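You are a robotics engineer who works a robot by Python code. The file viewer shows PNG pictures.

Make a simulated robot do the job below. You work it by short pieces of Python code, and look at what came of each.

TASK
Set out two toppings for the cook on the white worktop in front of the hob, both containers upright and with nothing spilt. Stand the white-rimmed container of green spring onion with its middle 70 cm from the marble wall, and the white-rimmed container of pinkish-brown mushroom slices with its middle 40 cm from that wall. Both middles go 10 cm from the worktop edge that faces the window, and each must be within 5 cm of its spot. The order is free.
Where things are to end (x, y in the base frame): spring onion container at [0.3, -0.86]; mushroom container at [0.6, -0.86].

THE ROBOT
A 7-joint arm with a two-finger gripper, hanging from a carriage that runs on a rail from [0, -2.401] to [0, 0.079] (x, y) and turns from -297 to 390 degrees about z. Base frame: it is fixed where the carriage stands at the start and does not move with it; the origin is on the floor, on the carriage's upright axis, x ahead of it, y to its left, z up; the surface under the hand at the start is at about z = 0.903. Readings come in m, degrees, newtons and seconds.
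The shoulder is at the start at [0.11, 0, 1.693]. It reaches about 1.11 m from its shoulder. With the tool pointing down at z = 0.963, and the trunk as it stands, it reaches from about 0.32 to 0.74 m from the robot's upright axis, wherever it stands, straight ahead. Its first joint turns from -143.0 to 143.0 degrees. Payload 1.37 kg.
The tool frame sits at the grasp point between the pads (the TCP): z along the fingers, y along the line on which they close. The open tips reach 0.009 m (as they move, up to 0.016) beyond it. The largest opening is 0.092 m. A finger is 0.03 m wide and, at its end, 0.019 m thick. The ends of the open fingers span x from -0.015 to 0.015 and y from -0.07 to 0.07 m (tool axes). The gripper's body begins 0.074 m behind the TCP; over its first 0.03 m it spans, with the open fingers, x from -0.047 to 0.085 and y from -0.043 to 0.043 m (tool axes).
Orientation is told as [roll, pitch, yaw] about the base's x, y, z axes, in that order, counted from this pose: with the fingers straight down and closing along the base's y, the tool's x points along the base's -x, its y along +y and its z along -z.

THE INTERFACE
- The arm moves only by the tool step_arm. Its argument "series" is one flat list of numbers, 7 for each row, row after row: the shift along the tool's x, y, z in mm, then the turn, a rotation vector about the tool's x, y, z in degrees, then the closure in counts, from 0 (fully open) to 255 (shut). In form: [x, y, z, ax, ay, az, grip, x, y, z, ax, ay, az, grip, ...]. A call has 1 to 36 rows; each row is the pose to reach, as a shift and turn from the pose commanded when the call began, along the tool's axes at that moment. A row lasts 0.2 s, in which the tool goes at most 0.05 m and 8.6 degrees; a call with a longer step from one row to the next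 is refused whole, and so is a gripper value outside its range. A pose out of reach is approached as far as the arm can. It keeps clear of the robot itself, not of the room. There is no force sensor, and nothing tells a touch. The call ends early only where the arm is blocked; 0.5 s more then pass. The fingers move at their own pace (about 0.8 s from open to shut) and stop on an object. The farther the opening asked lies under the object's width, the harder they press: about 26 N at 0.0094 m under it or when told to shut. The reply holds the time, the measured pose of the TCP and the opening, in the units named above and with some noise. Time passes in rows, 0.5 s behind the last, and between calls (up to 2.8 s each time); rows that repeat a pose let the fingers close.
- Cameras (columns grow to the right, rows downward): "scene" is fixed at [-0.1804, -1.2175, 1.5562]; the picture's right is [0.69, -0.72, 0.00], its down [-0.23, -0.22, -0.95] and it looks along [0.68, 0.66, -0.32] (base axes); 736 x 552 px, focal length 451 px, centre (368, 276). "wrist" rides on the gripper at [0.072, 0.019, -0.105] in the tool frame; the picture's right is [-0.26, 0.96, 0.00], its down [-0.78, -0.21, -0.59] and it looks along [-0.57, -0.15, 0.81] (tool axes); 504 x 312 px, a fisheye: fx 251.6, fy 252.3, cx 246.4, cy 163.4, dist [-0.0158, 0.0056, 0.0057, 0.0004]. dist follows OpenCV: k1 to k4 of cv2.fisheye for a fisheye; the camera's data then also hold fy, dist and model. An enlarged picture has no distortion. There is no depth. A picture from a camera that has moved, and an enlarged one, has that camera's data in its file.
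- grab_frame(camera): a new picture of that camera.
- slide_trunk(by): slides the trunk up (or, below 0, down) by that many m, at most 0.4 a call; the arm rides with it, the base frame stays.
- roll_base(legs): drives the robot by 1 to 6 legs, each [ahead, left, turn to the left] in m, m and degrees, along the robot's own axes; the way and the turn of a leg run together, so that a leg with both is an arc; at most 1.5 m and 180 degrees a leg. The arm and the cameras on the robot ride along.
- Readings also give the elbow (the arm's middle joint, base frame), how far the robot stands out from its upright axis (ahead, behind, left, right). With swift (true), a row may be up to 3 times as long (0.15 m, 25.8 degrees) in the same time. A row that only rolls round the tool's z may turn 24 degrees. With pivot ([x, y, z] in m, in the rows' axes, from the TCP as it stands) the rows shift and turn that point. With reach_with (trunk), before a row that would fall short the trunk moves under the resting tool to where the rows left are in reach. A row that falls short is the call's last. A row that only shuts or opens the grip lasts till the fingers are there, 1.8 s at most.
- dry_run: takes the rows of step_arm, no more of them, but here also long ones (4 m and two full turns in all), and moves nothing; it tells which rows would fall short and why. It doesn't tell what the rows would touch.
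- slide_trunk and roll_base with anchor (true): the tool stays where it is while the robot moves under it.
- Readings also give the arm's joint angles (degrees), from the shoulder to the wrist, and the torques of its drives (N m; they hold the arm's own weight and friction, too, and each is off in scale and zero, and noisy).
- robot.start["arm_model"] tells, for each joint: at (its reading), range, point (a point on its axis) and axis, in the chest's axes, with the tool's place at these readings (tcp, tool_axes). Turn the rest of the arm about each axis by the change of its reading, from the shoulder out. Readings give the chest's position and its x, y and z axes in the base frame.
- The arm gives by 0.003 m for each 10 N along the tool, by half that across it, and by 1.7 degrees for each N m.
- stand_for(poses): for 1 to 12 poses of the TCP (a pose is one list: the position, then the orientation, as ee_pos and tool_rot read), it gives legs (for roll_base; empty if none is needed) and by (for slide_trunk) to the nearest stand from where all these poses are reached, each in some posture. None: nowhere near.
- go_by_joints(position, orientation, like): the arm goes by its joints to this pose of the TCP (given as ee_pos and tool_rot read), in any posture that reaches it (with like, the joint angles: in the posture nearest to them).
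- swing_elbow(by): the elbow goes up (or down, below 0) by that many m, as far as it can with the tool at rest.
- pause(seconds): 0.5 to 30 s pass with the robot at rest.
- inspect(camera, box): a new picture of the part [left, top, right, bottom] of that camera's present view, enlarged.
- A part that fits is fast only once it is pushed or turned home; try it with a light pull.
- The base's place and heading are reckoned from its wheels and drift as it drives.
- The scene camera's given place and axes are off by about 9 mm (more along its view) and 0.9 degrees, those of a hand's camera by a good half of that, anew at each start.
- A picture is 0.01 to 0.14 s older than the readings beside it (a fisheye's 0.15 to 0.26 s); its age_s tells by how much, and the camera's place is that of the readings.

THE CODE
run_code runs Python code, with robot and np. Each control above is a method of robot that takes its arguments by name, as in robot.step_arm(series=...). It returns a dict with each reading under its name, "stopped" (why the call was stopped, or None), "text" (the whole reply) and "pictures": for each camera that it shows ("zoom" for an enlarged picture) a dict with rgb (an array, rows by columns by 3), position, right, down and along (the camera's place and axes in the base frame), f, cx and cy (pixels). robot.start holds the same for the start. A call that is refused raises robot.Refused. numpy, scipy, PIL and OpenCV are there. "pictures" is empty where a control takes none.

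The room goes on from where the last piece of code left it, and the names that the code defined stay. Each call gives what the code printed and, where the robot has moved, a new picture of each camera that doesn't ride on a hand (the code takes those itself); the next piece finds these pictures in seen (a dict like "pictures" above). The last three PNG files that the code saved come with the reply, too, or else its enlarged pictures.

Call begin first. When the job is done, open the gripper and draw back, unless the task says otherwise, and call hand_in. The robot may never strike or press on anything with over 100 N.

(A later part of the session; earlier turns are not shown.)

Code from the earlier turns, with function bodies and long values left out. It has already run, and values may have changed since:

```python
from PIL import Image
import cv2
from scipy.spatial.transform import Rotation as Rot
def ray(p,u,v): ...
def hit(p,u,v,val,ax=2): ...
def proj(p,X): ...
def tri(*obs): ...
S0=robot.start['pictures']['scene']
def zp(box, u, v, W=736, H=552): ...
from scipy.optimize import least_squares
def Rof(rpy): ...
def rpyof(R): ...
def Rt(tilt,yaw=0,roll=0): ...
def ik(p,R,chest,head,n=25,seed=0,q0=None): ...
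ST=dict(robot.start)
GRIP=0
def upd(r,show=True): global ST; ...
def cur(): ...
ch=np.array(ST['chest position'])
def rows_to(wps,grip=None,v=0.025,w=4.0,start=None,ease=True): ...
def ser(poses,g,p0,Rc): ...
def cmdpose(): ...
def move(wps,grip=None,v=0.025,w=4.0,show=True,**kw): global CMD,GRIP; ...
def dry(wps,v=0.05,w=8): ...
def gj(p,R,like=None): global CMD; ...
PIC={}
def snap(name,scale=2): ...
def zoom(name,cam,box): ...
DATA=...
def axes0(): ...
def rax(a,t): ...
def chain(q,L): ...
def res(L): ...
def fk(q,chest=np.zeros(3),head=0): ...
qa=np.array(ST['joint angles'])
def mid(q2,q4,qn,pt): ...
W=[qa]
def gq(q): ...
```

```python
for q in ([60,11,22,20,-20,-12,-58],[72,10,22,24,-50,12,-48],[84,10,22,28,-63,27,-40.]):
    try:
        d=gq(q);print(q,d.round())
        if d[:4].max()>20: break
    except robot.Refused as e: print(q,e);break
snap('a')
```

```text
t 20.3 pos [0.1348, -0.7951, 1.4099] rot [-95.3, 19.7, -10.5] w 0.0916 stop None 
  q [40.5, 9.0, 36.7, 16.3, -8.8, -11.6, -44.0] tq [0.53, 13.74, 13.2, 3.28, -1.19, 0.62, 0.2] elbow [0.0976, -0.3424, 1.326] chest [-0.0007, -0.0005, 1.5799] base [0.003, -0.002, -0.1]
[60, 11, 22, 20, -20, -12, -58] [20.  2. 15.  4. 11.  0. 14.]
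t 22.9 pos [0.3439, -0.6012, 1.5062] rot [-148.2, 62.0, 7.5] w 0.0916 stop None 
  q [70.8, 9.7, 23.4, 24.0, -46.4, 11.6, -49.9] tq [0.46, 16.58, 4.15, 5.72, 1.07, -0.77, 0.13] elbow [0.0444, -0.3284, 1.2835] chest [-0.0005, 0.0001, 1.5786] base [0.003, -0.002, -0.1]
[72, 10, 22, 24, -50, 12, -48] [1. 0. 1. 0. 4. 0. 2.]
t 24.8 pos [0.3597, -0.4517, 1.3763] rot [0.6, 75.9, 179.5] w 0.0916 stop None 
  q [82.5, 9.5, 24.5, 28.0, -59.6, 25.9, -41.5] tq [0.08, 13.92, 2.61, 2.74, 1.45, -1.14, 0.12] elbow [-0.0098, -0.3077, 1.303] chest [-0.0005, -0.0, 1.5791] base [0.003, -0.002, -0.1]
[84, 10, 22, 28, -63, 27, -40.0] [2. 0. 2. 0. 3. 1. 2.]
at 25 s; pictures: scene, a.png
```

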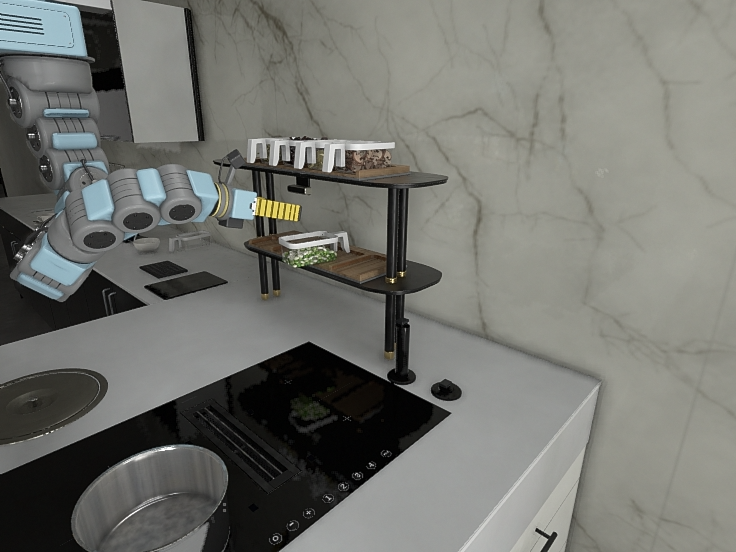

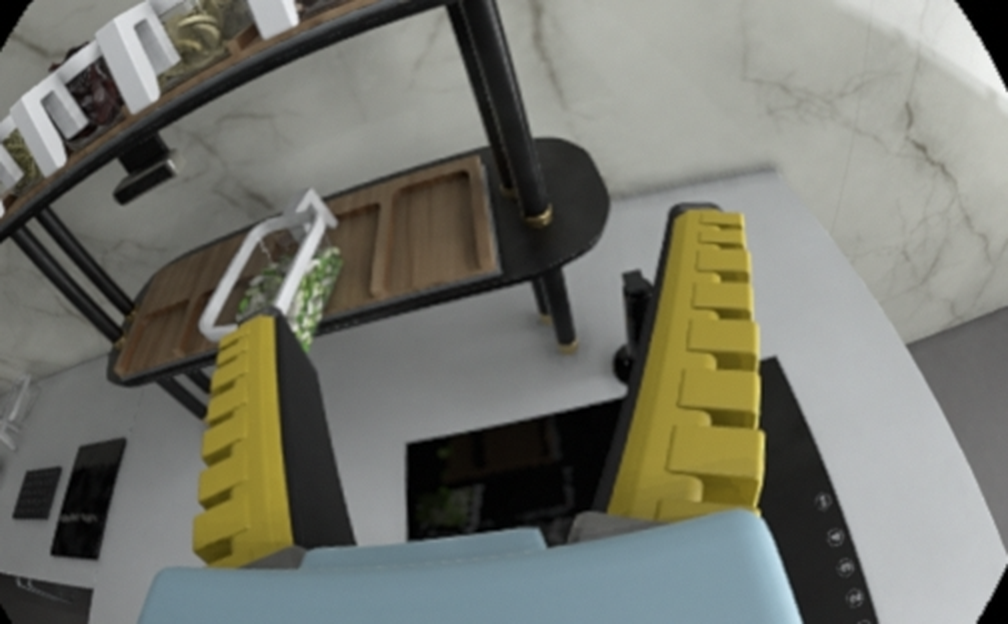

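```python
zoom('s_on','scene',[255,205,378,297])
zoom('w_on','wrist',[70,80,210,190])
zoom('s_far','scene',[105,190,228,282])
```

```text
at 25 s; pictures: s_on.png, w_on.png, s_far.png
```

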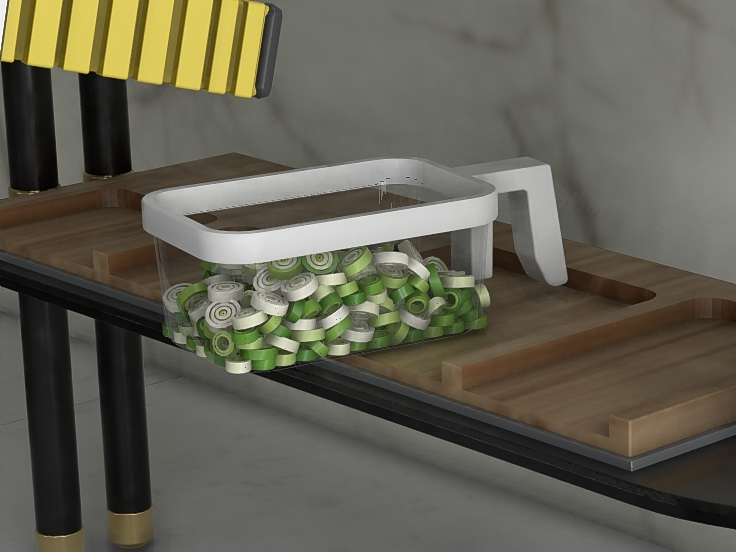

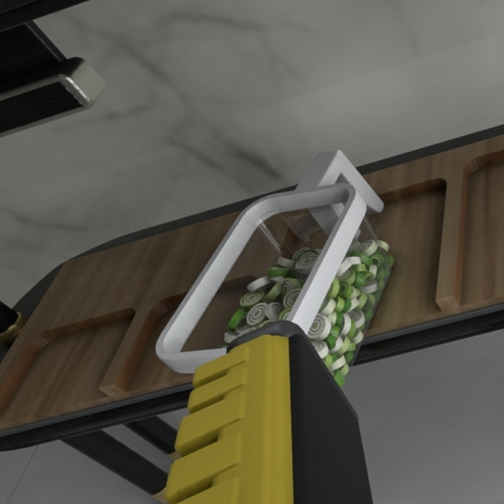

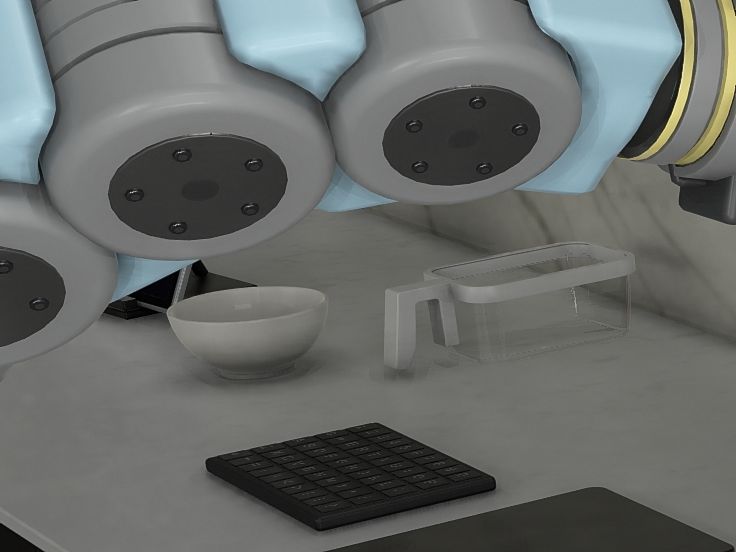

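```python
a,b=PIC['s_on'],PIC['w_on']
print('handle top',tri((a,550,165),(b,339,150)))
print('handle bottom',tri((a,566,283),(b,383,208)))
print('div',tri((a,461,368),(b,452,303)))
print('traycorner',tri((a,631,470),(PIC['a'],499/2,275/2)))
print('postring',tri((S0,391,281),(PIC['a'],539/2,220/2)))
print('wall corner',tri((S0,601,381),(PIC['a'],776/2,169/2)))
print('hob corner',tri((S0,451,412),(PIC['a'],776/2,357/2)))
print('hob corner2',tri((S0,310,342),(PIC['a'],406/2,443/2)))
for n,(u,v) in dict(fl=(143,198),fr=(215,234),br=(496,188),bl=(400,158),h1=(550,165),h2=(526,157)).items(): print(n,hit(a,u,v,1.22))
```

```text
handle top (array([ 0.7403, -0.2414,  1.2369]), [0.0062, 0.0062])
handle bottom (array([ 0.7473, -0.2436,  1.174 ]), [0.0064, 0.0064])
div (array([ 0.6089, -0.3163,  1.1764]), [0.0059, 0.0059])
traycorner (array([ 0.6164, -0.4222,  1.1514]), [0.0039, 0.0039])
postring (array([ 0.6834, -0.4708,  1.1518]), [0.005, 0.005])
wall corner (array([ 0.9864, -0.944 ,  0.9131]), [0.0032, 0.0032])
hob corner (array([ 0.5946, -0.7389,  0.9188]), [0.003, 0.003])
hob corner2 (array([ 0.585 , -0.238 ,  0.9277]), [0.0017, 0.0017])
fl [ 0.6107 -0.0769  1.22  ]
fr [ 0.5916 -0.1633  1.22  ]
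br [ 0.7519 -0.1928  1.22  ]
bl [ 0.7626 -0.1034  1.22  ]
h1 [ 0.808  -0.1751  1.22  ]
h2 [ 0.8122 -0.1516  1.22  ]
at 25 s; pictures: none, as the robot has not moved
```

```python
qA=np.array(ST['joint angles'])
def test(yb,head,cz,poses,q0):
    q=np.array(q0,float)
    for p,R in poses:
        s=ik(np.array(p),R,np.array([0,yb,cz]),head,n=1,q0=q)
        if s: q=s[0]; P,_=fk(q,np.array([0,yb,cz]),head); print('  ',p,q.round(),P[9].round(2),'minz',P[:-1,2].min().round(2))
        else: print('  ',p,None)
poses=[((0.40,-0.37,1.52),Rt(25)),((0.58,-0.37,1.48),Rt(25)),((0.4,-0.24,1.3),Rt(35)),((0.6,-0.24,1.22),Rt(35)),((0.73,-0.24,1.22),Rt(35)),((0.4,-0.24,1.25),Rt(10))]
for yb,head,cz in [(0.0,-90,1.6),(0.0,-150,1.6),(0.07,-150,1.66),(0.07,-120,1.66),(0.07,0,1.66)]:
    print(yb,head,cz);test(yb,head,cz,poses,[60+head,10,20,28,-80,25,-20])
```

```text
0.0 -90 1.6
   (0.4, -0.37, 1.52) None
   (0.58, -0.37, 1.48) [ -56.   15.   24.   31. -106.   28.   11.] [ 0.2  -0.41  1.43] minz 1.35
   (0.4, -0.24, 1.3) None
   (0.6, -0.24, 1.22) [ -78.    5.   24.   31. -135.   24.   17.] [ 0.19 -0.3   1.27] minz 1.26
   (0.73, -0.24, 1.22) [ -96.   10.   23.   22. -140.   21.    4.] [ 0.31 -0.25  1.29] minz 1.28
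   (0.4, -0.24, 1.25) None
0.0 -150 1.6
   (0.4, -0.37, 1.52) [-100.   17.   23.   32.  -91.   29.    9.] [ 0.02 -0.4   1.46] minz 1.37
   (0.58, -0.37, 1.48) [-123.   18.   15.   24. -126.   29.   -9.] [ 0.2  -0.34  1.42] minz 1.36
   (0.4, -0.24, 1.3) None
   (0.6, -0.24, 1.22) [-136.   10.   11.   25. -148.   24.   -8.] [ 0.19 -0.21  1.26] minz 1.25
   (0.73, -0.24, 1.22) [-133.   18.    0.   14. -162.   18.  -20.] [ 0.31 -0.18  1.33] minz 1.31
   (0.4, -0.24, 1.25) [-111.   -2.   13.   34. -126.   16.  -18.] [-0.04 -0.2   1.19] minz 1.18
0.07 -150 1.66
   (0.4, -0.37, 1.52) [-100.   15.   21.   29.  -95.   28.   -8.] [ 0.02 -0.34  1.46] minz 1.4
   (0.58, -0.37, 1.48) [-116.   18.   11.   21. -128.   27.  -24.] [ 0.19 -0.29  1.45] minz 1.41
   (0.4, -0.24, 1.3) [-108.    5.   22.   33. -114.   25.   -2.] [-0.01 -0.23  1.34] minz 1.31
   (0.6, -0.24, 1.22) [-127.   11.    6.   21. -146.   21.  -25.] [ 0.19 -0.16  1.3 ] minz 1.3
   (0.73, -0.24, 1.22) [-118.   21.   -6.    5. -155.   12.  -38.] [ 0.31 -0.17  1.4 ] minz 1.31
   (0.4, -0.24, 1.25) [-103.   -0.    6.   29. -113.   18.  -49.] [-0.02 -0.12  1.22] minz 1.22
0.07 -120 1.66
   (0.4, -0.37, 1.52) [-63.  14.  23.  32. -88.  27.   0.] [ 0.01 -0.37  1.47] minz 1.39
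   (0.58, -0.37, 1.48) [ -90.   15.   19.   25. -116.   27.  -13.] [ 0.19 -0.33  1.44] minz 1.39
   (0.4, -0.24, 1.3) [ -71.    3.   23.   37. -114.   26.    3.] [-0.   -0.25  1.33] minz 1.31
   (0.6, -0.24, 1.22) [-108.    7.   17.   24. -136.   20.  -10.] [ 0.18 -0.21  1.3 ] minz 1.29
   (0.73, -0.24, 1.22) [-116.   15.   13.   13. -140.   16.  -26.] [ 0.31 -0.17  1.35] minz 1.31
   (0.4, -0.24, 1.25) [ -77.   -4.   18.   31. -105.   12.  -37.] [-0.06 -0.17  1.24] minz 1.24
0.07 0 1.66
   (0.4, -0.37, 1.52) [ 78.  15.  23.  29. -68.  30. -22.] [ 0.03 -0.29  1.47] minz 1.4
   (0.58, -0.37, 1.48) [ 52.  14.  22.  26. -92.  28. -21.] [ 0.2  -0.29  1.44] minz 1.39
   (0.4, -0.24, 1.3) [ 84.   3.  23.  36. -83.  27. -25.] [ 0.02 -0.15  1.34] minz 1.31
   (0.6, -0.24, 1.22) [  38.    4.   22.   28. -112.   22.  -21.] [ 0.19 -0.18  1.3 ] minz 1.29
   (0.73, -0.24, 1.22) [  18.    8.   21.   21. -119.   20.  -24.] [ 0.31 -0.17  1.32] minz 1.31
   (0.4, -0.24, 1.25) [ 77.  -2.  21.  30. -66.  21. -68.] [ 0.   -0.07  1.25] minz 1.25
at 25 s; pictures: none, as the robot has not moved
```

```python
upd(robot.slide_trunk(by=0.07))
upd(robot.roll_base(legs=[[0,0.07,0]],anchor=True))
r=upd(robot.roll_base(legs=[[0,0,-125]],anchor=True));print(r['text']);CMD=None
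snap('b')
```

```text
t 26.2 pos [0.3584, -0.4515, 1.4452] rot [0.5, 75.8, 179.4] w 0.0916 stop None 
  q [83.1, 9.6, 23.7, 28.1, -60.7, 26.2, -41.1] tq [-0.24, 15.28, 2.81, 2.52, 1.53, -1.03, 0.2] elbow [-0.0077, -0.3077, 1.373] chest [-0.0008, 0.0004, 1.6488] base [0.003, -0.002, -0.1]
t 28.5 pos [0.358, -0.4511, 1.4454] rot [0.6, 75.8, 179.7] w 0.0916 stop None 
  q [76.6, 12.3, 22.6, 23.0, -64.9, 28.8, -49.3] tq [-0.11, 17.47, 3.15, 4.86, 1.86, -0.84, 0.17] elbow [0.0197, -0.2777, 1.3832] chest [-0.0003, 0.0703, 1.6479] base [-0.0, 0.073, -0.0]
t 46.0 pos [0.3706, -0.4408, 1.4458] rot [-0.2, 75.8, -179.7] w 0.0916 stop None 
  q [-54.3, 10.0, 6.1, 29.2, -103.7, 28.7, -29.1] tq [-0.26, 17.16, -0.48, 5.53, 1.11, -1.1, 0.19] elbow [0.0158, -0.3393, 1.3377] chest [-0.0003, 0.0704, 1.6474] base [-0.0008, 0.0721, -123.6]
time: 46.0
ee_pos: [0.3706, -0.4408, 1.4458]
tool_rot: [-0.2, 75.8, -179.7]
grip_width: 0.0916
joint angles: [-54.3, 10.0, 6.1, 29.2, -103.7, 28.7, -29.1]
joint torques: [-0.26, 17.16, -0.48, 5.53, 1.11, -1.1, 0.19]
elbow: [0.0158, -0.3393, 1.3377]
trunk travel left (down, up): [-0.565, 0.016]
robot x, y, heading: [-0.0008, 0.0721, -123.6]
stands out: [0.432, 0.14, 0.639, 0.113]
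chest position: [-0.0003, 0.0704, 1.6474]
chest axes: [[-0.5526, -0.8335, 0.0], [0.8335, -0.5526, 0.0], [0.0, 0.0, 1.0]]
at 46 s; pictures: scene, b.png
```

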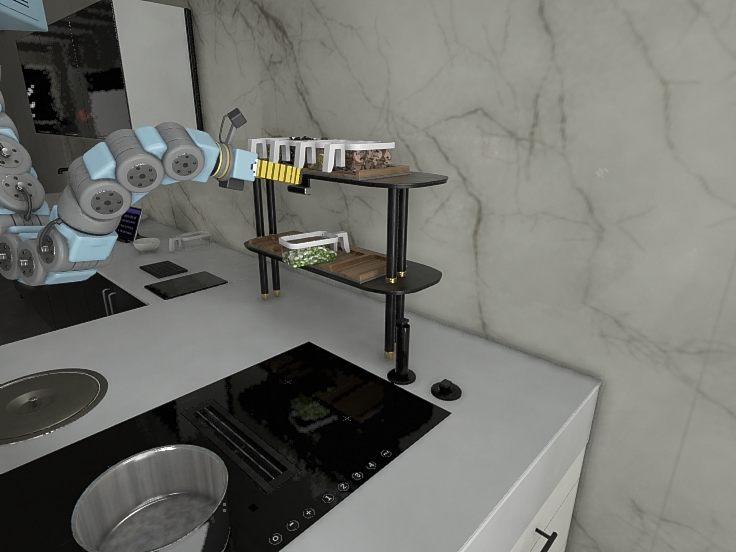

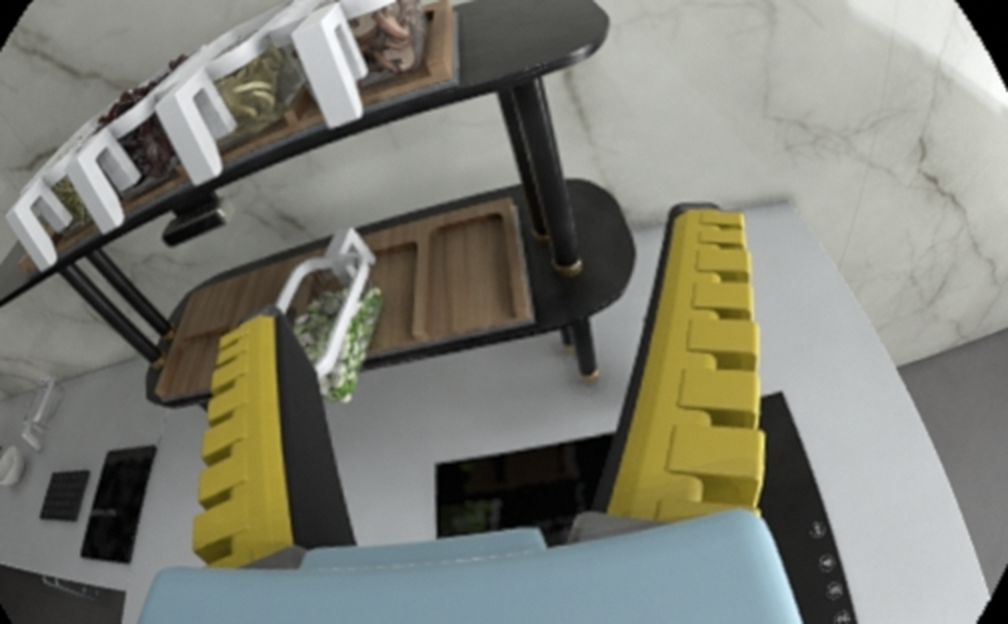

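```python
move([((0.45,-0.47,1.52),Rt(10,10))])
robot.pause(seconds=0.5);snap('m1')
move([((0.46,-0.36,1.55),Rt(15))])
robot.pause(seconds=0.5);snap('m2')
```

```text
t 47.9 pos [0.4491, -0.4701, 1.5204] rot [0.3, 79.9, -169.7] w 0.0916 stop None 
  q [-59.9, 16.3, 3.6, 22.7, -101.9, 29.1, -38.5] tq [-0.87, 20.41, 0.7, 4.88, 1.45, -0.97, 0.23] elbow [0.0913, -0.3915, 1.4056] chest [-0.0003, 0.0704, 1.6474] base [-0.0008, 0.0721, -123.6]
t 50.1 pos [0.46, -0.3604, 1.5523] rot [0.0, 75.2, 179.7] w 0.0916 stop None 
  q [-68.9, 13.6, 7.1, 31.8, -115.9, 30.0, -5.5] tq [-0.24, 16.56, 0.05, 4.84, 0.23, -1.19, 0.08] elbow [0.1088, -0.3361, 1.4157] chest [-0.0007, 0.0704, 1.6471] base [-0.0008, 0.0721, -123.6]
at 51 s; pictures: scene, m1.png, m2.png
```

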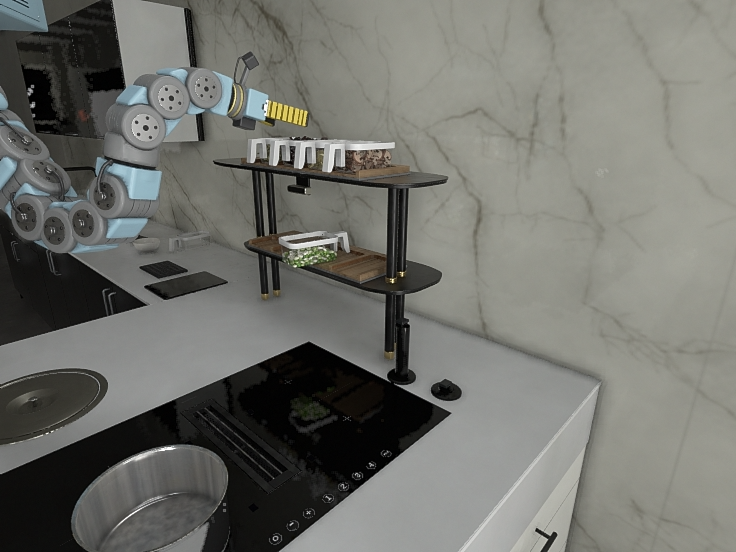

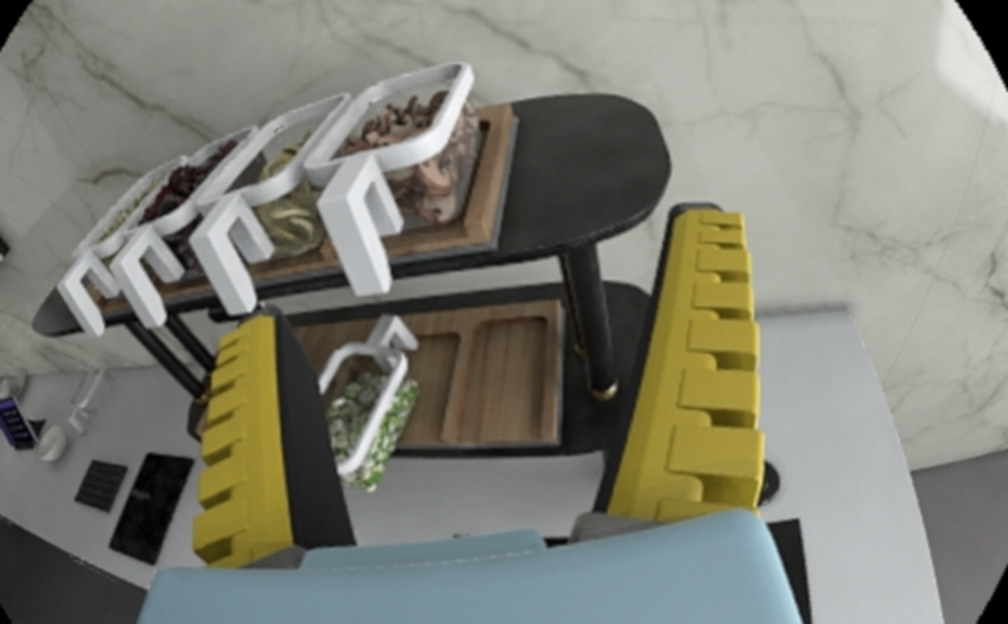

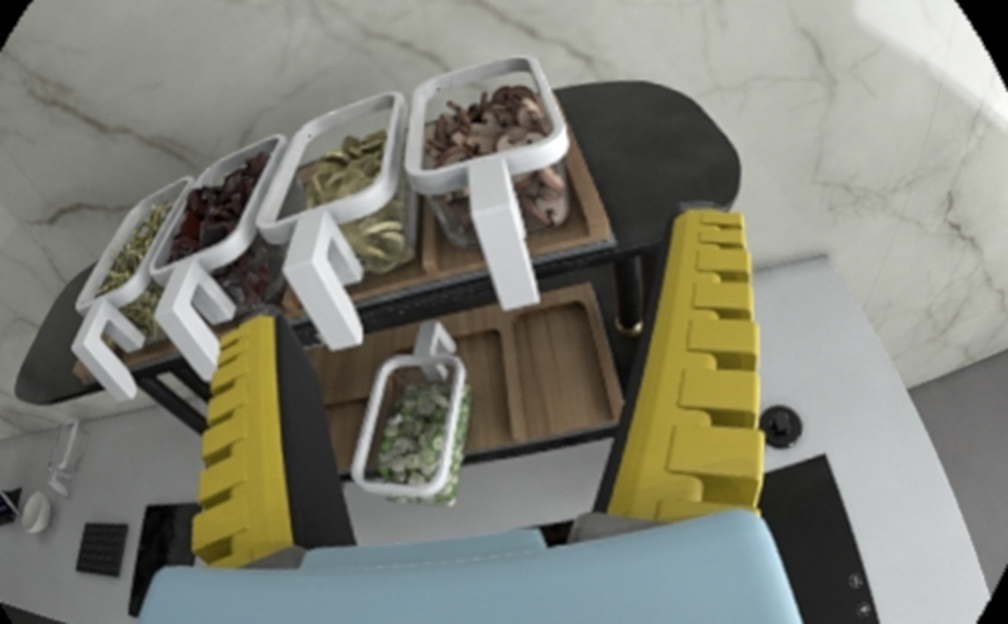

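```python
zoom('mz2','wrist',[180,20,320,160])
move([((0.46,-0.25,1.53),Rt(10,-15))]);robot.pause(seconds=0.5);snap('m3',1)
c=proj(PIC['m3'],np.array([0.61,-0.355,1.48]))[0];print(c)
zoom('mz3','wrist',[c[0]-70,max(0,c[1]-70),c[0]+70,max(0,c[1]-70)+140])
move([((0.45,-0.47,1.52),Rt(10,10))]);robot.pause(seconds=0.5)
zoom('mz1','wrist',[130,20,270,160])
Image.fromarray(PIC['mz2']['rgb']).resize((1008,1008),Image.LANCZOS).save('mz2.png')
Image.fromarray(PIC['mz3']['rgb']).resize((1008,1008),Image.LANCZOS).save('mz3.png')
Image.fromarray(PIC['mz1']['rgb']).resize((1008,1008),Image.LANCZOS).save('mz1.png')
print(PIC['mz1']['rgb'].shape)
```

```text
t 52.7 pos [0.4599, -0.295, 1.5393] rot [0.1, 78.0, 170.8] w 0.0916 stop None 
  q [-77.5, 11.3, 29.2, 36.8, -113.1, 21.2, 30.1] tq [0.29, 14.3, 0.88, 1.5, -1.13, -1.06, 0.17] elbow [0.0396, -0.3208, 1.4621] chest [0.0002, 0.0707, 1.6527] base [-0.0008, 0.0721, -123.6]
SHORT/STOP time: 52.7
ee_pos: [0.4599, -0.295, 1.5393]
tool_rot: [0.1, 78.0, 170.8]
grip_width: 0.0916
joint angles: [-77.5, 11.3, 29.2, 36.8, -113.1, 21.2, 30.1]
joint torques: [0.29, 14.3, 0.88, 1.5, -1.13, -1.06, 0.17]
elbow: [0.0396, -0.3208, 1.4621]
out of reach, approached as far as the arm can: row 5 (row 5: joint 4 at its end (1 is at the shoulder); short by 0.022 m and 3.0 degrees)
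joints allow a turn about the tool's z of: [150.0, -200.0]
trunk travel left (down, up): [-0.565, 0.016]
robot x, y, heading: [-0.0008, 0.0721, -123.6]
stands out: [0.39, 0.14, 0.622, 0.113]
chest position: [0.0002, 0.0707, 1.6527]
chest axes: [[-0.5525, -0.8335, 0.0], [0.8335, -0.5525, 0.0], [0.0, 0.0, 1.0]]
[282.5049  84.7673]
t 55.7 pos [0.452, -0.4704, 1.5192] rot [0.9, 80.2, -168.7] w 0.0916 stop None 
  q [-72.3, 16.1, 16.0, 21.3, -85.2, 26.6, -41.6] tq [-0.23, 20.72, 2.21, 6.96, 1.74, -0.93, 0.23] elbow [0.0745, -0.3982, 1.4199] chest [0.0002, 0.0707, 1.6526] base [-0.0008, 0.0721, -123.6]
(504, 504, 3)
at 56 s; pictures: scene, mz2.png, mz3.png, mz1.png
```

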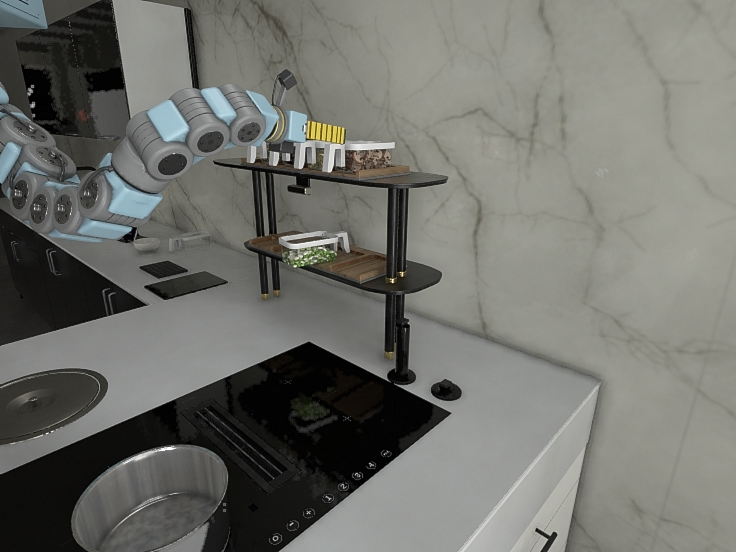

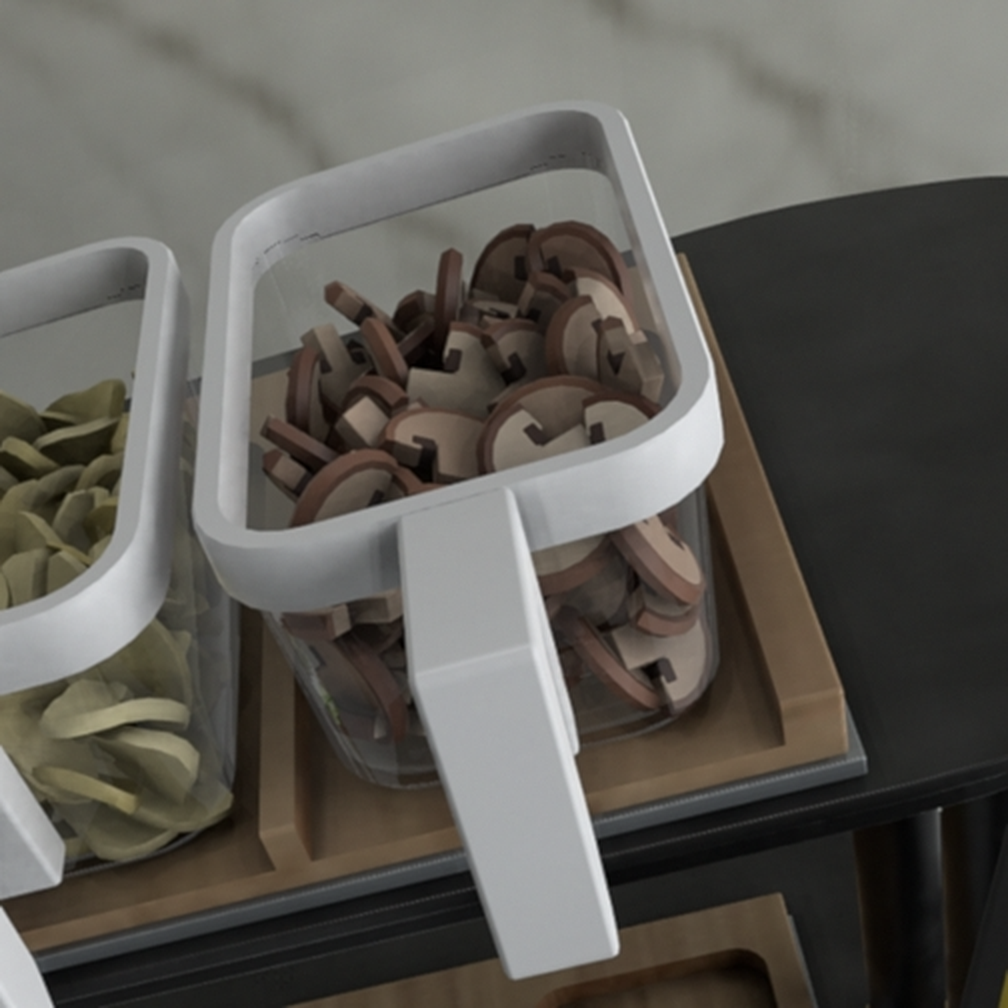

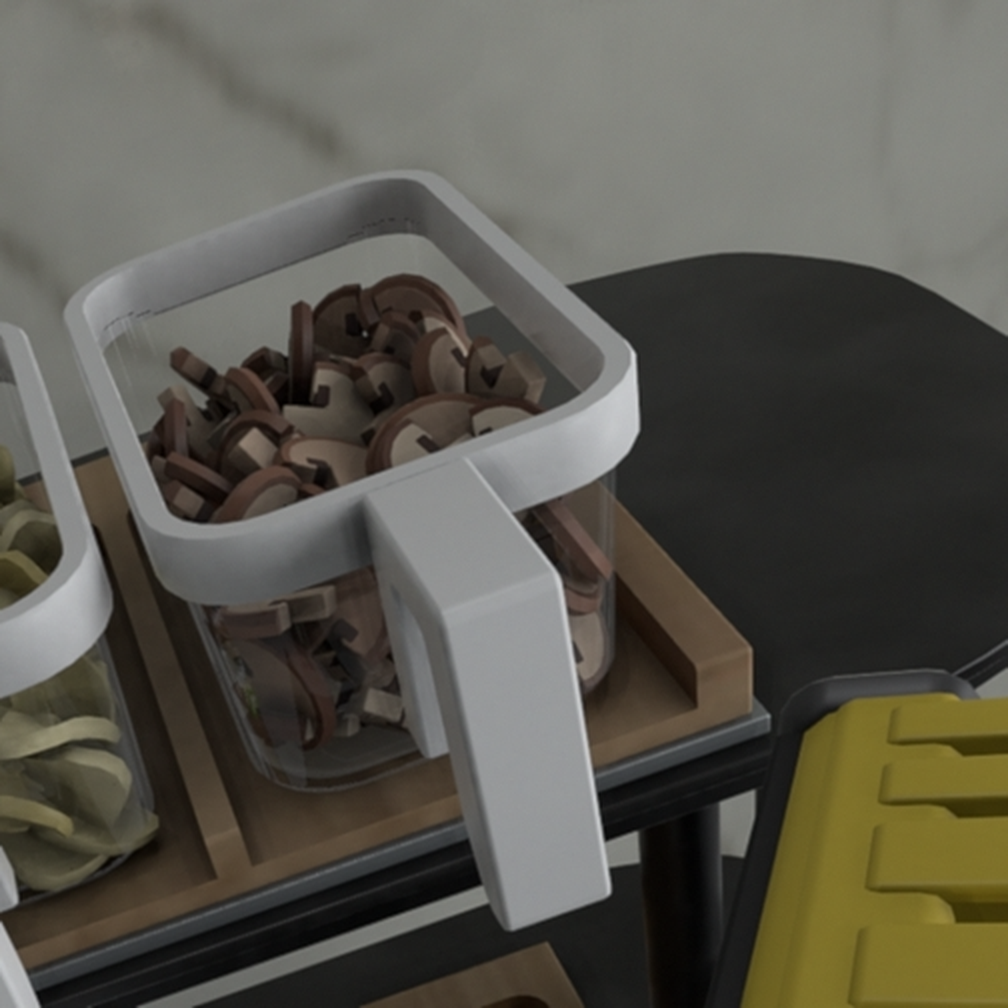

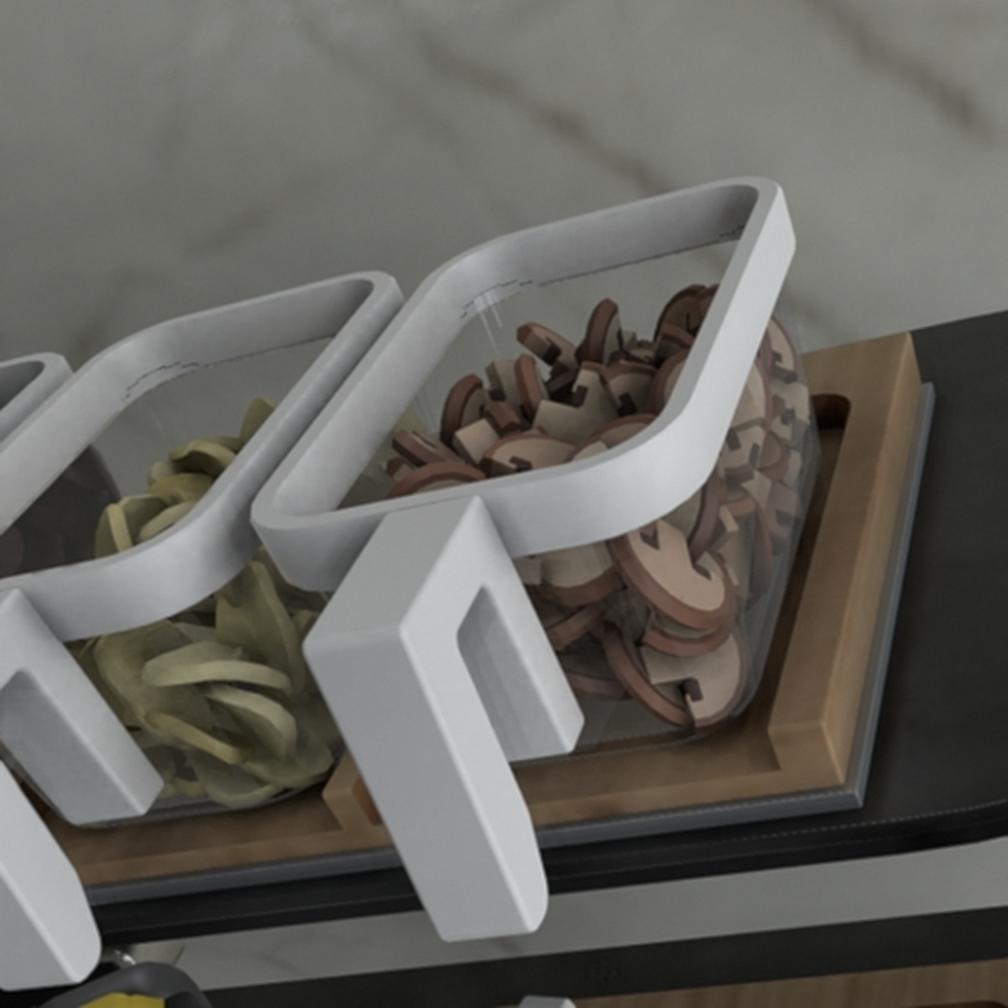

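```python
def T(names,*uv,s=2): return tri(*[(PIC[n],(u+0.5)/s-0.5,(v+0.5)/s-0.5) for n,(u,v) in zip(names,uv)])
N=['mz2','mz3','mz1']
MP=dict(rootL=((399,516),(365,494),(386,514)),rootR=((511,487),(468,458),(479,496)),outL=((415,677),(442,611),(307,642)),outR=((533,647),(556,567),(403,629)),botL=((510,978),(507,930),(443,941)),botR=((618,953),(610,892),(534,931)),tray=((840,690),(751,648),(823,724)),plate=((866,757),(770,713),(862,792)))
for k,v in MP.items(): print(k,T(N,*v))
zr=T(N,*MP['rootL'])[0][2]
for n,pts in dict(mz2=[(195,490),(212,260),(630,130),(710,360),(330,170),(520,110)],mz1=[(262,495),(430,275),(780,195),(685,405),(520,232),(700,186)]).items():
    for u,v in pts: print(n,u,v,hit(PIC[n],u/2,v/2,zr))
for k,(u,v) in dict(innerlegbot=(571,752),innerlegbot2=(584,722),holeTopInner=(486,584),holeTopOuter=(457,633),rimbottom=(512,558),legin=(546,900)).items():
    print(k,hit(PIC['mz1'],u/2,v/2,T(N,*MP['outR'])[0][1],1))
```

```text
rootL (array([ 0.6272, -0.3442,  1.4951]), [0.0014, 0.0002, 0.0016])
rootR (array([ 0.6281, -0.3648,  1.4944]), [0.0013, 0.0002, 0.0014])
outL (array([ 0.5817, -0.3449,  1.4946]), [0.0008, 0.0005, 0.0013])
outR (array([ 0.5815, -0.3648,  1.4945]), [0.0008, 0.0011, 0.0019])
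botL (array([ 0.5705, -0.3441,  1.4298]), [0.0013, 0.0006, 0.0019])
botR (array([ 0.5707, -0.365 ,  1.4299]), [0.0012, 0.0009, 0.002])
tray (array([ 0.6263, -0.4191,  1.4311]), [0.0013, 0.0006, 0.0018])
plate (array([ 0.6254, -0.4231,  1.4123]), [0.0011, 0.0009, 0.002])
mz2 195 490 [ 0.6585 -0.3033  1.4951]
mz2 212 260 [ 0.7606 -0.3026  1.4951]
mz2 630 130 [ 0.7609 -0.4051  1.4951]
mz2 710 360 [ 0.6525 -0.4055  1.4951]
mz2 330 170 [ 0.7912 -0.3327  1.4951]
mz2 520 110 [ 0.7914 -0.3818  1.4951]
mz1 262 495 [ 0.6449 -0.3066  1.4951]
mz1 430 275 [ 0.7644 -0.3053  1.4951]
mz1 780 195 [ 0.758  -0.4068  1.4951]
mz1 685 405 [ 0.6449 -0.4057  1.4951]
mz1 520 232 [ 0.7817 -0.3272  1.4951]
mz1 700 186 [ 0.7816 -0.3805  1.4951]
innerlegbot [ 0.6151 -0.3648  1.4386]
innerlegbot2 [ 0.6264 -0.3648  1.4384]
holeTopInner [ 0.6139 -0.3648  1.4814]
holeTopOuter [ 0.5958 -0.3648  1.482 ]
rimbottom [ 0.6284 -0.3648  1.4786]
legin [ 0.5785 -0.3648  1.4283]
at 56 s; pictures: none, as the robot has not moved
```

```python
for n,(u,v) in dict(a=(776,169),b=(791,201),m1=(848,306),m2=(827,256)).items(): print(n,hit(PIC[n],u/2,v/2,0.903))
for n,(u,v) in dict(a=(776,357),b=(781,392),m1=(799,520),m2=(826,455)).items(): print('hob',n,hit(PIC[n],u/2,v/2,0.906))
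def grip(g,n=4,show=True):
    global GRIP
    GRIP=g
    return upd(robot.step_arm(series=[0,0,0,0,0,0,int(g)]*n),show)
move([((0.44,-0.47,1.32),Rt(25,0))])
grip(200);robot.pause(seconds=0.5)
p,R=cur()
zoom('g1','wrist',[170,60,330,220])
c=proj(S0,p-R[:,2]*0.07)[0];zoom('g2','scene',[c[0]-80,c[1]-70,c[0]+80,c[1]+50])
def mark(name,pts,scale=1,lines=()):
    im=cv2.resize(PIC[name]['rgb'],None,fx=scale,fy=scale,interpolation=cv2.INTER_CUBIC).copy()
    for u,v in (proj(PIC[name],np.array(pts))+0.5)*scale-0.5: cv2.circle(im,(int(round(u)),int(round(v))),3,(255,0,0),-1)
    for L in lines:
        uv=(proj(PIC[name],np.array(L))+0.5)*scale-0.5
        cv2.polylines(im,[np.round(uv).astype(np.int32)],False,(255,0,255),1)
    Image.fromarray(im).save(name+'.png')
w=ST['grip_width']/2
pts=[p+R@np.array(x) for x in [(0,0,0),(0.015,w,0.016),(0.015,-w,0.016),(-0.015,w,0.016),(-0.015,-w,0.016),(0.015,w,-0.03),(0.015,-w,-0.03)]]
mark('g1',pts,2);mark('g2',pts)
```

```text
a [ 0.9943 -0.9496  0.903 ]
b [ 0.9917 -0.9483  0.903 ]
m1 [ 0.9977 -0.9497  0.903 ]
m2 [ 0.9981 -0.9485  0.903 ]
hob a [ 0.5988 -0.7432  0.906 ]
hob b [ 0.598  -0.7387  0.906 ]
hob m1 [ 0.5954 -0.7421  0.906 ]
hob m2 [ 0.6004 -0.7432  0.906 ]
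t 58.8 pos [0.4428, -0.4681, 1.3174] rot [0.7, 65.0, -179.1] w 0.0916 stop None 
  q [-81.1, 9.9, 21.5, 22.0, -95.0, 22.7, -41.5] tq [-0.73, 18.06, 4.51, 4.28, 1.08, -0.95, 0.11] elbow [0.0411, -0.3404, 1.3428] chest [0.0002, 0.0707, 1.6526] base [-0.0008, 0.0721, -123.6]
t 60.1 pos [0.4425, -0.4684, 1.3176] rot [0.7, 65.0, -179.1] w 0.0208 stop None 
  q [-81.1, 9.9, 21.5, 22.0, -94.9, 22.7, -41.5] tq [-0.32, 17.62, 4.58, 5.74, 1.34, -0.92, 0.2] elbow [0.0411, -0.3404, 1.3428] chest [0.0002, 0.0707, 1.6526] base [-0.0008, 0.0721, -123.6]
at 61 s; pictures: scene, g1.png, g2.png
```

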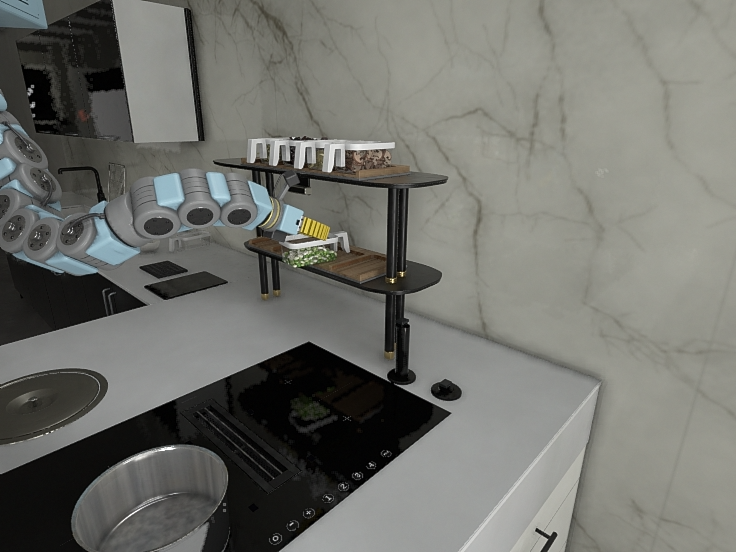

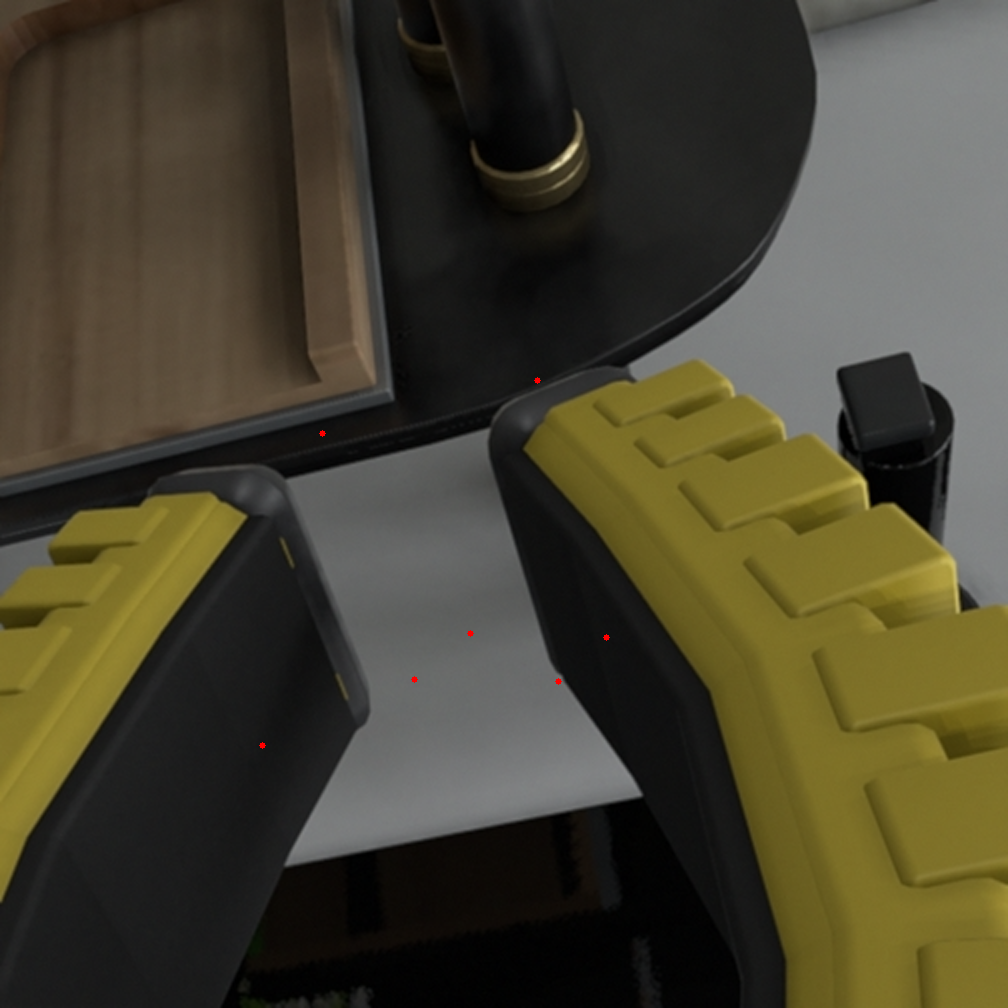

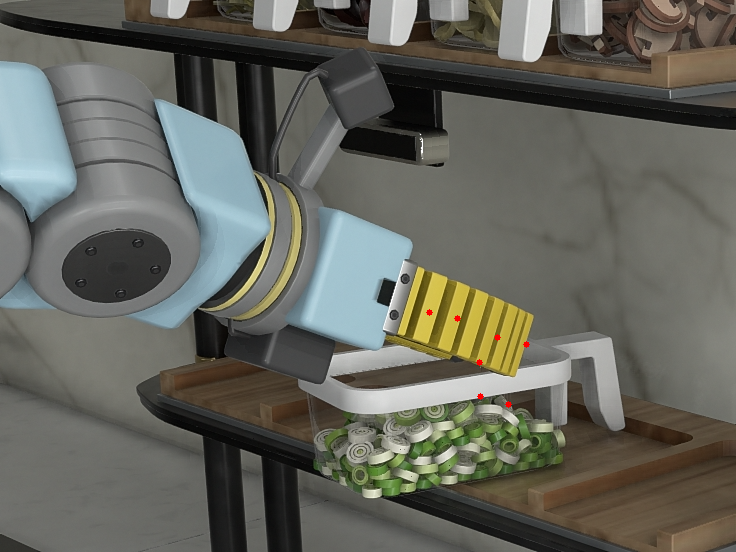

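```python
CAMP=np.array([0.072,0.019,-0.105])
def toolframe(name):
    # tool pose from a full wrist picture's camera data
    p=PIC[name];C=np.stack([p['right'],p['down'],p['along']],1);return C
pw=PIC['m1'];pf=robot.grab_frame(camera='wrist')['pictures']['wrist']
p,R=cur();Cf=np.stack([pf['right'],pf['down'],pf['along']],1);CT=R.T@Cf;print(CT.T,R.T@(pf['position']-p))
PIC['gfull']=pf
FULL=dict(mz2='m2',mz3='m3',mz1=None,g1='gfull',a='a',b='b',m1='m1',m2='m2')
RT={n:toolframe(f)@CT.T for n,f in FULL.items() if f}
RT['mz1']=Rof([0.9,80.2,-168.7])
def corr(pic,Rtool,x):
    D=Rtool@Rot.from_rotvec(x[3:6]).as_matrix()@Rtool.T
    q=dict(pic);q['position']=np.array(pic['position'])+Rtool@x[:3]
    for k in('right','down','along'): q[k]=D@np.array(pic[k])
    return q
def px(uv,s=2): return ((uv[0]+.5)/s-.5,(uv[1]+.5)/s-.5)
def res(x):
    r=[]
    C={n:corr(PIC[n],RT[n],x) for n in RT}
    for k,v in MP.items():
        X,_=tri(*[(C[n],*px(uv)) for n,uv in zip(N,v)])
        for n,uv in zip(N,v):
            o,d=ray(C[n],*px(uv));r+=list(np.cross(X-o,d)/0.0007)
    for L in ([(776,169),(791,201),(848,306),(827,256)],[(776,357),(781,392),(799,520),(826,455)]):
        H=np.array([hit(C[n],*px(uv),0.904) for n,uv in zip(['a','b','m1','m2'],L)]);r+=list(((H-H.mean(0))[:,:2]/0.004).ravel())
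    for uv,t in [((248,515),(x[6],-x[7],x[8])),((524,449),(x[6],x[7],x[8])),((362,728),(-x[9],-x[10],x[11])),((556,672),(-x[9],x[10],x[11]))]:
        o,d=ray(C['g1'],*px(uv));r+=list(np.cross(p+R@np.array(t)-o,d)/0.0005)
    r+=list(x[:3]/0.003)+list(x[3:6]/0.006)+list((x[6:]-[.014,.012,.008,.014,.0104,.012])/[.001,.002,.004,.001,.001,.003])
    return np.array(r)
s=least_squares(res,np.r_[np.zeros(6),.014,.012,.008,.014,.0104,.012],x_scale=0.001);XC=s.x[:6];print(s.x,np.degrees(XC[3:6]),s.cost,0.5*(res(np.r_[np.zeros(6),s.x[6:]])**2).sum())
for n in RT: PIC[n+'c']=corr(PIC[n],RT[n],XC)
for k,v in MP.items(): print(k,T([n+'c' for n in N],*v))
for n,(u,v) in dict(a=(776,169),b=(791,201),m1=(848,306),m2=(827,256)).items(): print(n,hit(PIC[n+'c'],*px((u,v)),0.903))
```

```text
[[-0.2633  0.9647  0.0005]
 [-0.7787 -0.2123 -0.5904]
 [-0.5694 -0.1559  0.8071]] [ 0.0714  0.0205 -0.1057]
[-0.0006  0.0039  0.002  -0.0092 -0.0016  0.0061  0.013   0.0128  0.0085
  0.0134  0.0102  0.0097] [-0.5266 -0.0942  0.3506] 21.17301555717225 237.63735526261604
rootL (array([ 0.6291, -0.3506,  1.494 ]), [0.0012, 0.0007, 0.0005])
rootR (array([ 0.6296, -0.3712,  1.4933]), [0.001, 0.0007, 0.0004])
outL (array([ 0.5836, -0.3508,  1.4935]), [0.0006, 0.0005, 0.0001])
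outR (array([ 0.5831, -0.3707,  1.4935]), [0.0006, 0.0003, 0.0007])
botL (array([ 0.5721, -0.3495,  1.4291]), [0.0011, 0.0006, 0.0005])
botR (array([ 0.572 , -0.3705,  1.4291]), [0.001, 0.0004, 0.0006])
tray (array([ 0.6266, -0.425 ,  1.4304]), [0.0012, 0.0006, 0.0006])
plate (array([ 0.6256, -0.4289,  1.4117]), [0.001, 0.0004, 0.0007])
a [ 0.9872 -0.9555  0.903 ]
b [ 0.9846 -0.954   0.903 ]
m1 [ 0.9918 -0.9536  0.903 ]
m2 [ 0.9911 -0.9527  0.903 ]
at 61 s; pictures: none, as the robot has not moved
```

```python
qn=ST['joint angles']
print('pick');test(0.0707,-123.6,1.6526,[((0.5,-0.361,1.52),Rt(22)),((0.603,-0.361,1.475),Rt(22)),((0.603,-0.361,1.505),Rt(22)),((0.48,-0.4,1.505),Rt(22)),((0.42,-0.5,1.48),Rt(22)),((0.40,-0.55,1.2),Rt(22))],qn)
for yb,cz in [(-0.25,1.65),(-0.25,1.5),(-0.35,1.65),(-0.35,1.5),(-0.45,1.6),(-0.45,1.5)]:
    print(yb,cz);test(yb,-123.6,cz,[((0.42,-0.86,1.2),Rt(22)),((0.495,-0.86,1.05),Rt(22)),((0.495,-0.86,0.96),Rt(22)),((0.41,-0.86,1.0),Rt(22)),((0.3,-0.91,0.975),Rt(40))],qn)
```

```text
pick
   (0.5, -0.361, 1.52) [ -84.   15.   22.   29. -103.   27.   -3.] [ 0.11 -0.35  1.45] minz 1.39
   (0.603, -0.361, 1.475) [ -97.   15.   18.   24. -119.   25.  -15.] [ 0.2  -0.31  1.43] minz 1.38
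   (0.603, -0.361, 1.505) [ -98.   17.   19.   24. -117.   26.  -13.] [ 0.21 -0.31  1.45] minz 1.4
   (0.48, -0.4, 1.505) [ -80.   15.   21.   27. -101.   27.  -11.] [ 0.09 -0.36  1.44] minz 1.38
   (0.42, -0.5, 1.48) [-72.  16.  20.  23. -94.  28. -30.] [ 0.04 -0.4   1.43] minz 1.39
   (0.4, -0.55, 1.2) [-73.  12.  14.  13. -93.  24. -77.] [ 0.04 -0.36  1.3 ] minz 1.26
-0.25 1.65
   (0.42, -0.86, 1.2) [-75.  12.  14.  14. -93.  23. -75.] [ 0.06 -0.68  1.29] minz 1.26
   (0.495, -0.86, 1.05) None
   (0.495, -0.86, 0.96) None
   (0.41, -0.86, 1.0) None
   (0.3, -0.91, 0.975) None
-0.25 1.5
   (0.42, -0.86, 1.2) [-74.  14.  18.  19. -95.  25. -51.] [ 0.05 -0.7   1.21] minz 1.2
   (0.495, -0.86, 1.05) [-79.  15.  11.  10. -99.  21. -80.] [ 0.12 -0.68  1.17] minz 1.11
   (0.495, -0.86, 0.96) None
   (0.41, -0.86, 1.0) [-74.  13.  12.  11. -92.  22. -86.] [ 0.06 -0.67  1.13] minz 1.06
   (0.3, -0.91, 0.975) [ -72.   14.   18.   11. -106.   27.  -80.] [ 0.02 -0.7   1.17] minz 1.07
-0.35 1.65
   (0.42, -0.86, 1.2) [-78.   6.  16.  21. -94.  20. -58.] [ 0.02 -0.71  1.26] minz 1.26
   (0.495, -0.86, 1.05) [ -77.   12.    5.    8.  -93.   17. -100.] [ 0.12 -0.71  1.23] minz 1.11
   (0.495, -0.86, 0.96) None
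   (0.41, -0.86, 1.0) [ -70.   10.    6.    8.  -89.   19. -110.] [ 0.06 -0.7   1.2 ] minz 1.06
   (0.3, -0.91, 0.975) [ -76.    9.   14.   10. -100.   21.  -92.] [ 0.01 -0.73  1.23] minz 1.07
-0.35 1.5
   (0.42, -0.86, 1.2) [-74.   9.  20.  26. -96.  23. -33.] [ 0.02 -0.76  1.19] minz 1.17
   (0.495, -0.86, 1.05) [ -83.    9.   12.   18. -104.   19.  -59.] [ 0.09 -0.72  1.12] minz 1.11
   (0.495, -0.86, 0.96) [-83.  10.  10.  13. -96.  18. -80.] [ 0.1  -0.7   1.09] minz 1.02
   (0.41, -0.86, 1.0) [-78.   6.  15.  19. -92.  19. -68.] [ 0.02 -0.7   1.09] minz 1.06
   (0.3, -0.91, 0.975) [ -72.    7.   20.   20. -100.   25.  -60.] [-0.04 -0.74  1.12] minz 1.07
-0.45 1.6
   (0.42, -0.86, 1.2) [ -79.    3.   19.   29. -104.   18.  -31.] [-0.01 -0.78  1.22] minz 1.22
   (0.495, -0.86, 1.05) [ -90.    5.   10.   19. -103.   15.  -65.] [ 0.07 -0.74  1.16] minz 1.11
   (0.495, -0.86, 0.96) [-82.   7.   3.  12. -95.  14. -96.] [ 0.1  -0.73  1.13] minz 1.02
   (0.41, -0.86, 1.0) [-82.   2.  10.  19. -94.  16. -79.] [ 0.01 -0.72  1.13] minz 1.06
   (0.3, -0.91, 0.975) [ -78.    1.   18.   21. -101.   20.  -62.] [-0.06 -0.76  1.17] minz 1.07
-0.45 1.5
   (0.42, -0.86, 1.2) [ -73.    6.   21.   32. -103.   22.  -15.] [-0.   -0.81  1.18] minz 1.15
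   (0.495, -0.86, 1.05) [ -91.    4.   16.   24. -109.   16.  -39.] [ 0.06 -0.77  1.1 ] minz 1.1
   (0.495, -0.86, 0.96) [ -91.    5.   11.   19. -104.   15.  -62.] [ 0.07 -0.74  1.06] minz 1.02
   (0.41, -0.86, 1.0) [-83.   1.  16.  24. -99.  16. -52.] [-0.02 -0.74  1.07] minz 1.06
   (0.3, -0.91, 0.975) [ -70.    2.   21.   26. -102.   23.  -45.] [-0.07 -0.78  1.11] minz 1.07
at 61 s; pictures: none, as the robot has not moved
```

```python
grip(100,3)
RM=Rt(22)
move([((0.48,-0.42,1.47),RM),((0.52,-0.361,1.505),RM)])
move([((0.555,-0.361,1.492),RM)],v=0.012)
robot.pause(seconds=0.5)
def czoom(name,box):
    z=zoom(name,'wrist',box); PIC[name]=corr(z,cur()[1],XC); return PIC[name]
czoom('p1',[160,30,340,210])
p,R=cur()
mark('p1',[T([n+'c' for n in N],*v)[0] for v in MP.values()]+[p],2)
zoom('p2','scene',[280,115,400,205])
```

```text
t 61.6 pos [0.4425, -0.4684, 1.3175] rot [0.7, 65.0, -179.1] w 0.0563 stop None 
  q [-81.1, 9.9, 21.5, 22.0, -94.9, 22.7, -41.5] tq [-0.84, 17.31, 5.39, 5.85, 1.22, -0.93, 0.12] elbow [0.0411, -0.3404, 1.3428] chest [0.0002, 0.0707, 1.6526] base [-0.0008, 0.0721, -123.6]
t 65.1 pos [0.5208, -0.3602, 1.5041] rot [0.7, 67.9, -179.4] w 0.0563 stop None 
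  q [-91.8, 14.5, 28.1, 27.0, -98.6, 24.5, -5.2] tq [-0.11, 17.13, 3.72, 2.84, 0.02, -1.21, 0.21] elbow [0.1154, -0.3431, 1.4507] chest [0.0004, 0.0701, 1.6369] base [-0.0008, 0.0721, -123.6]
t 66.5 pos [0.5557, -0.3586, 1.4922] rot [0.5, 67.9, -179.1] w 0.0563 stop None 
  q [-97.8, 14.6, 27.6, 25.1, -102.7, 24.0, -9.2] tq [-0.44, 17.39, 4.71, 2.81, 0.2, -1.09, 0.16] elbow [0.1511, -0.3303, 1.4415] chest [0.0004, 0.0701, 1.6369] base [-0.0008, 0.0721, -123.6]
at 67 s; pictures: scene, p1.png, p2.png
```

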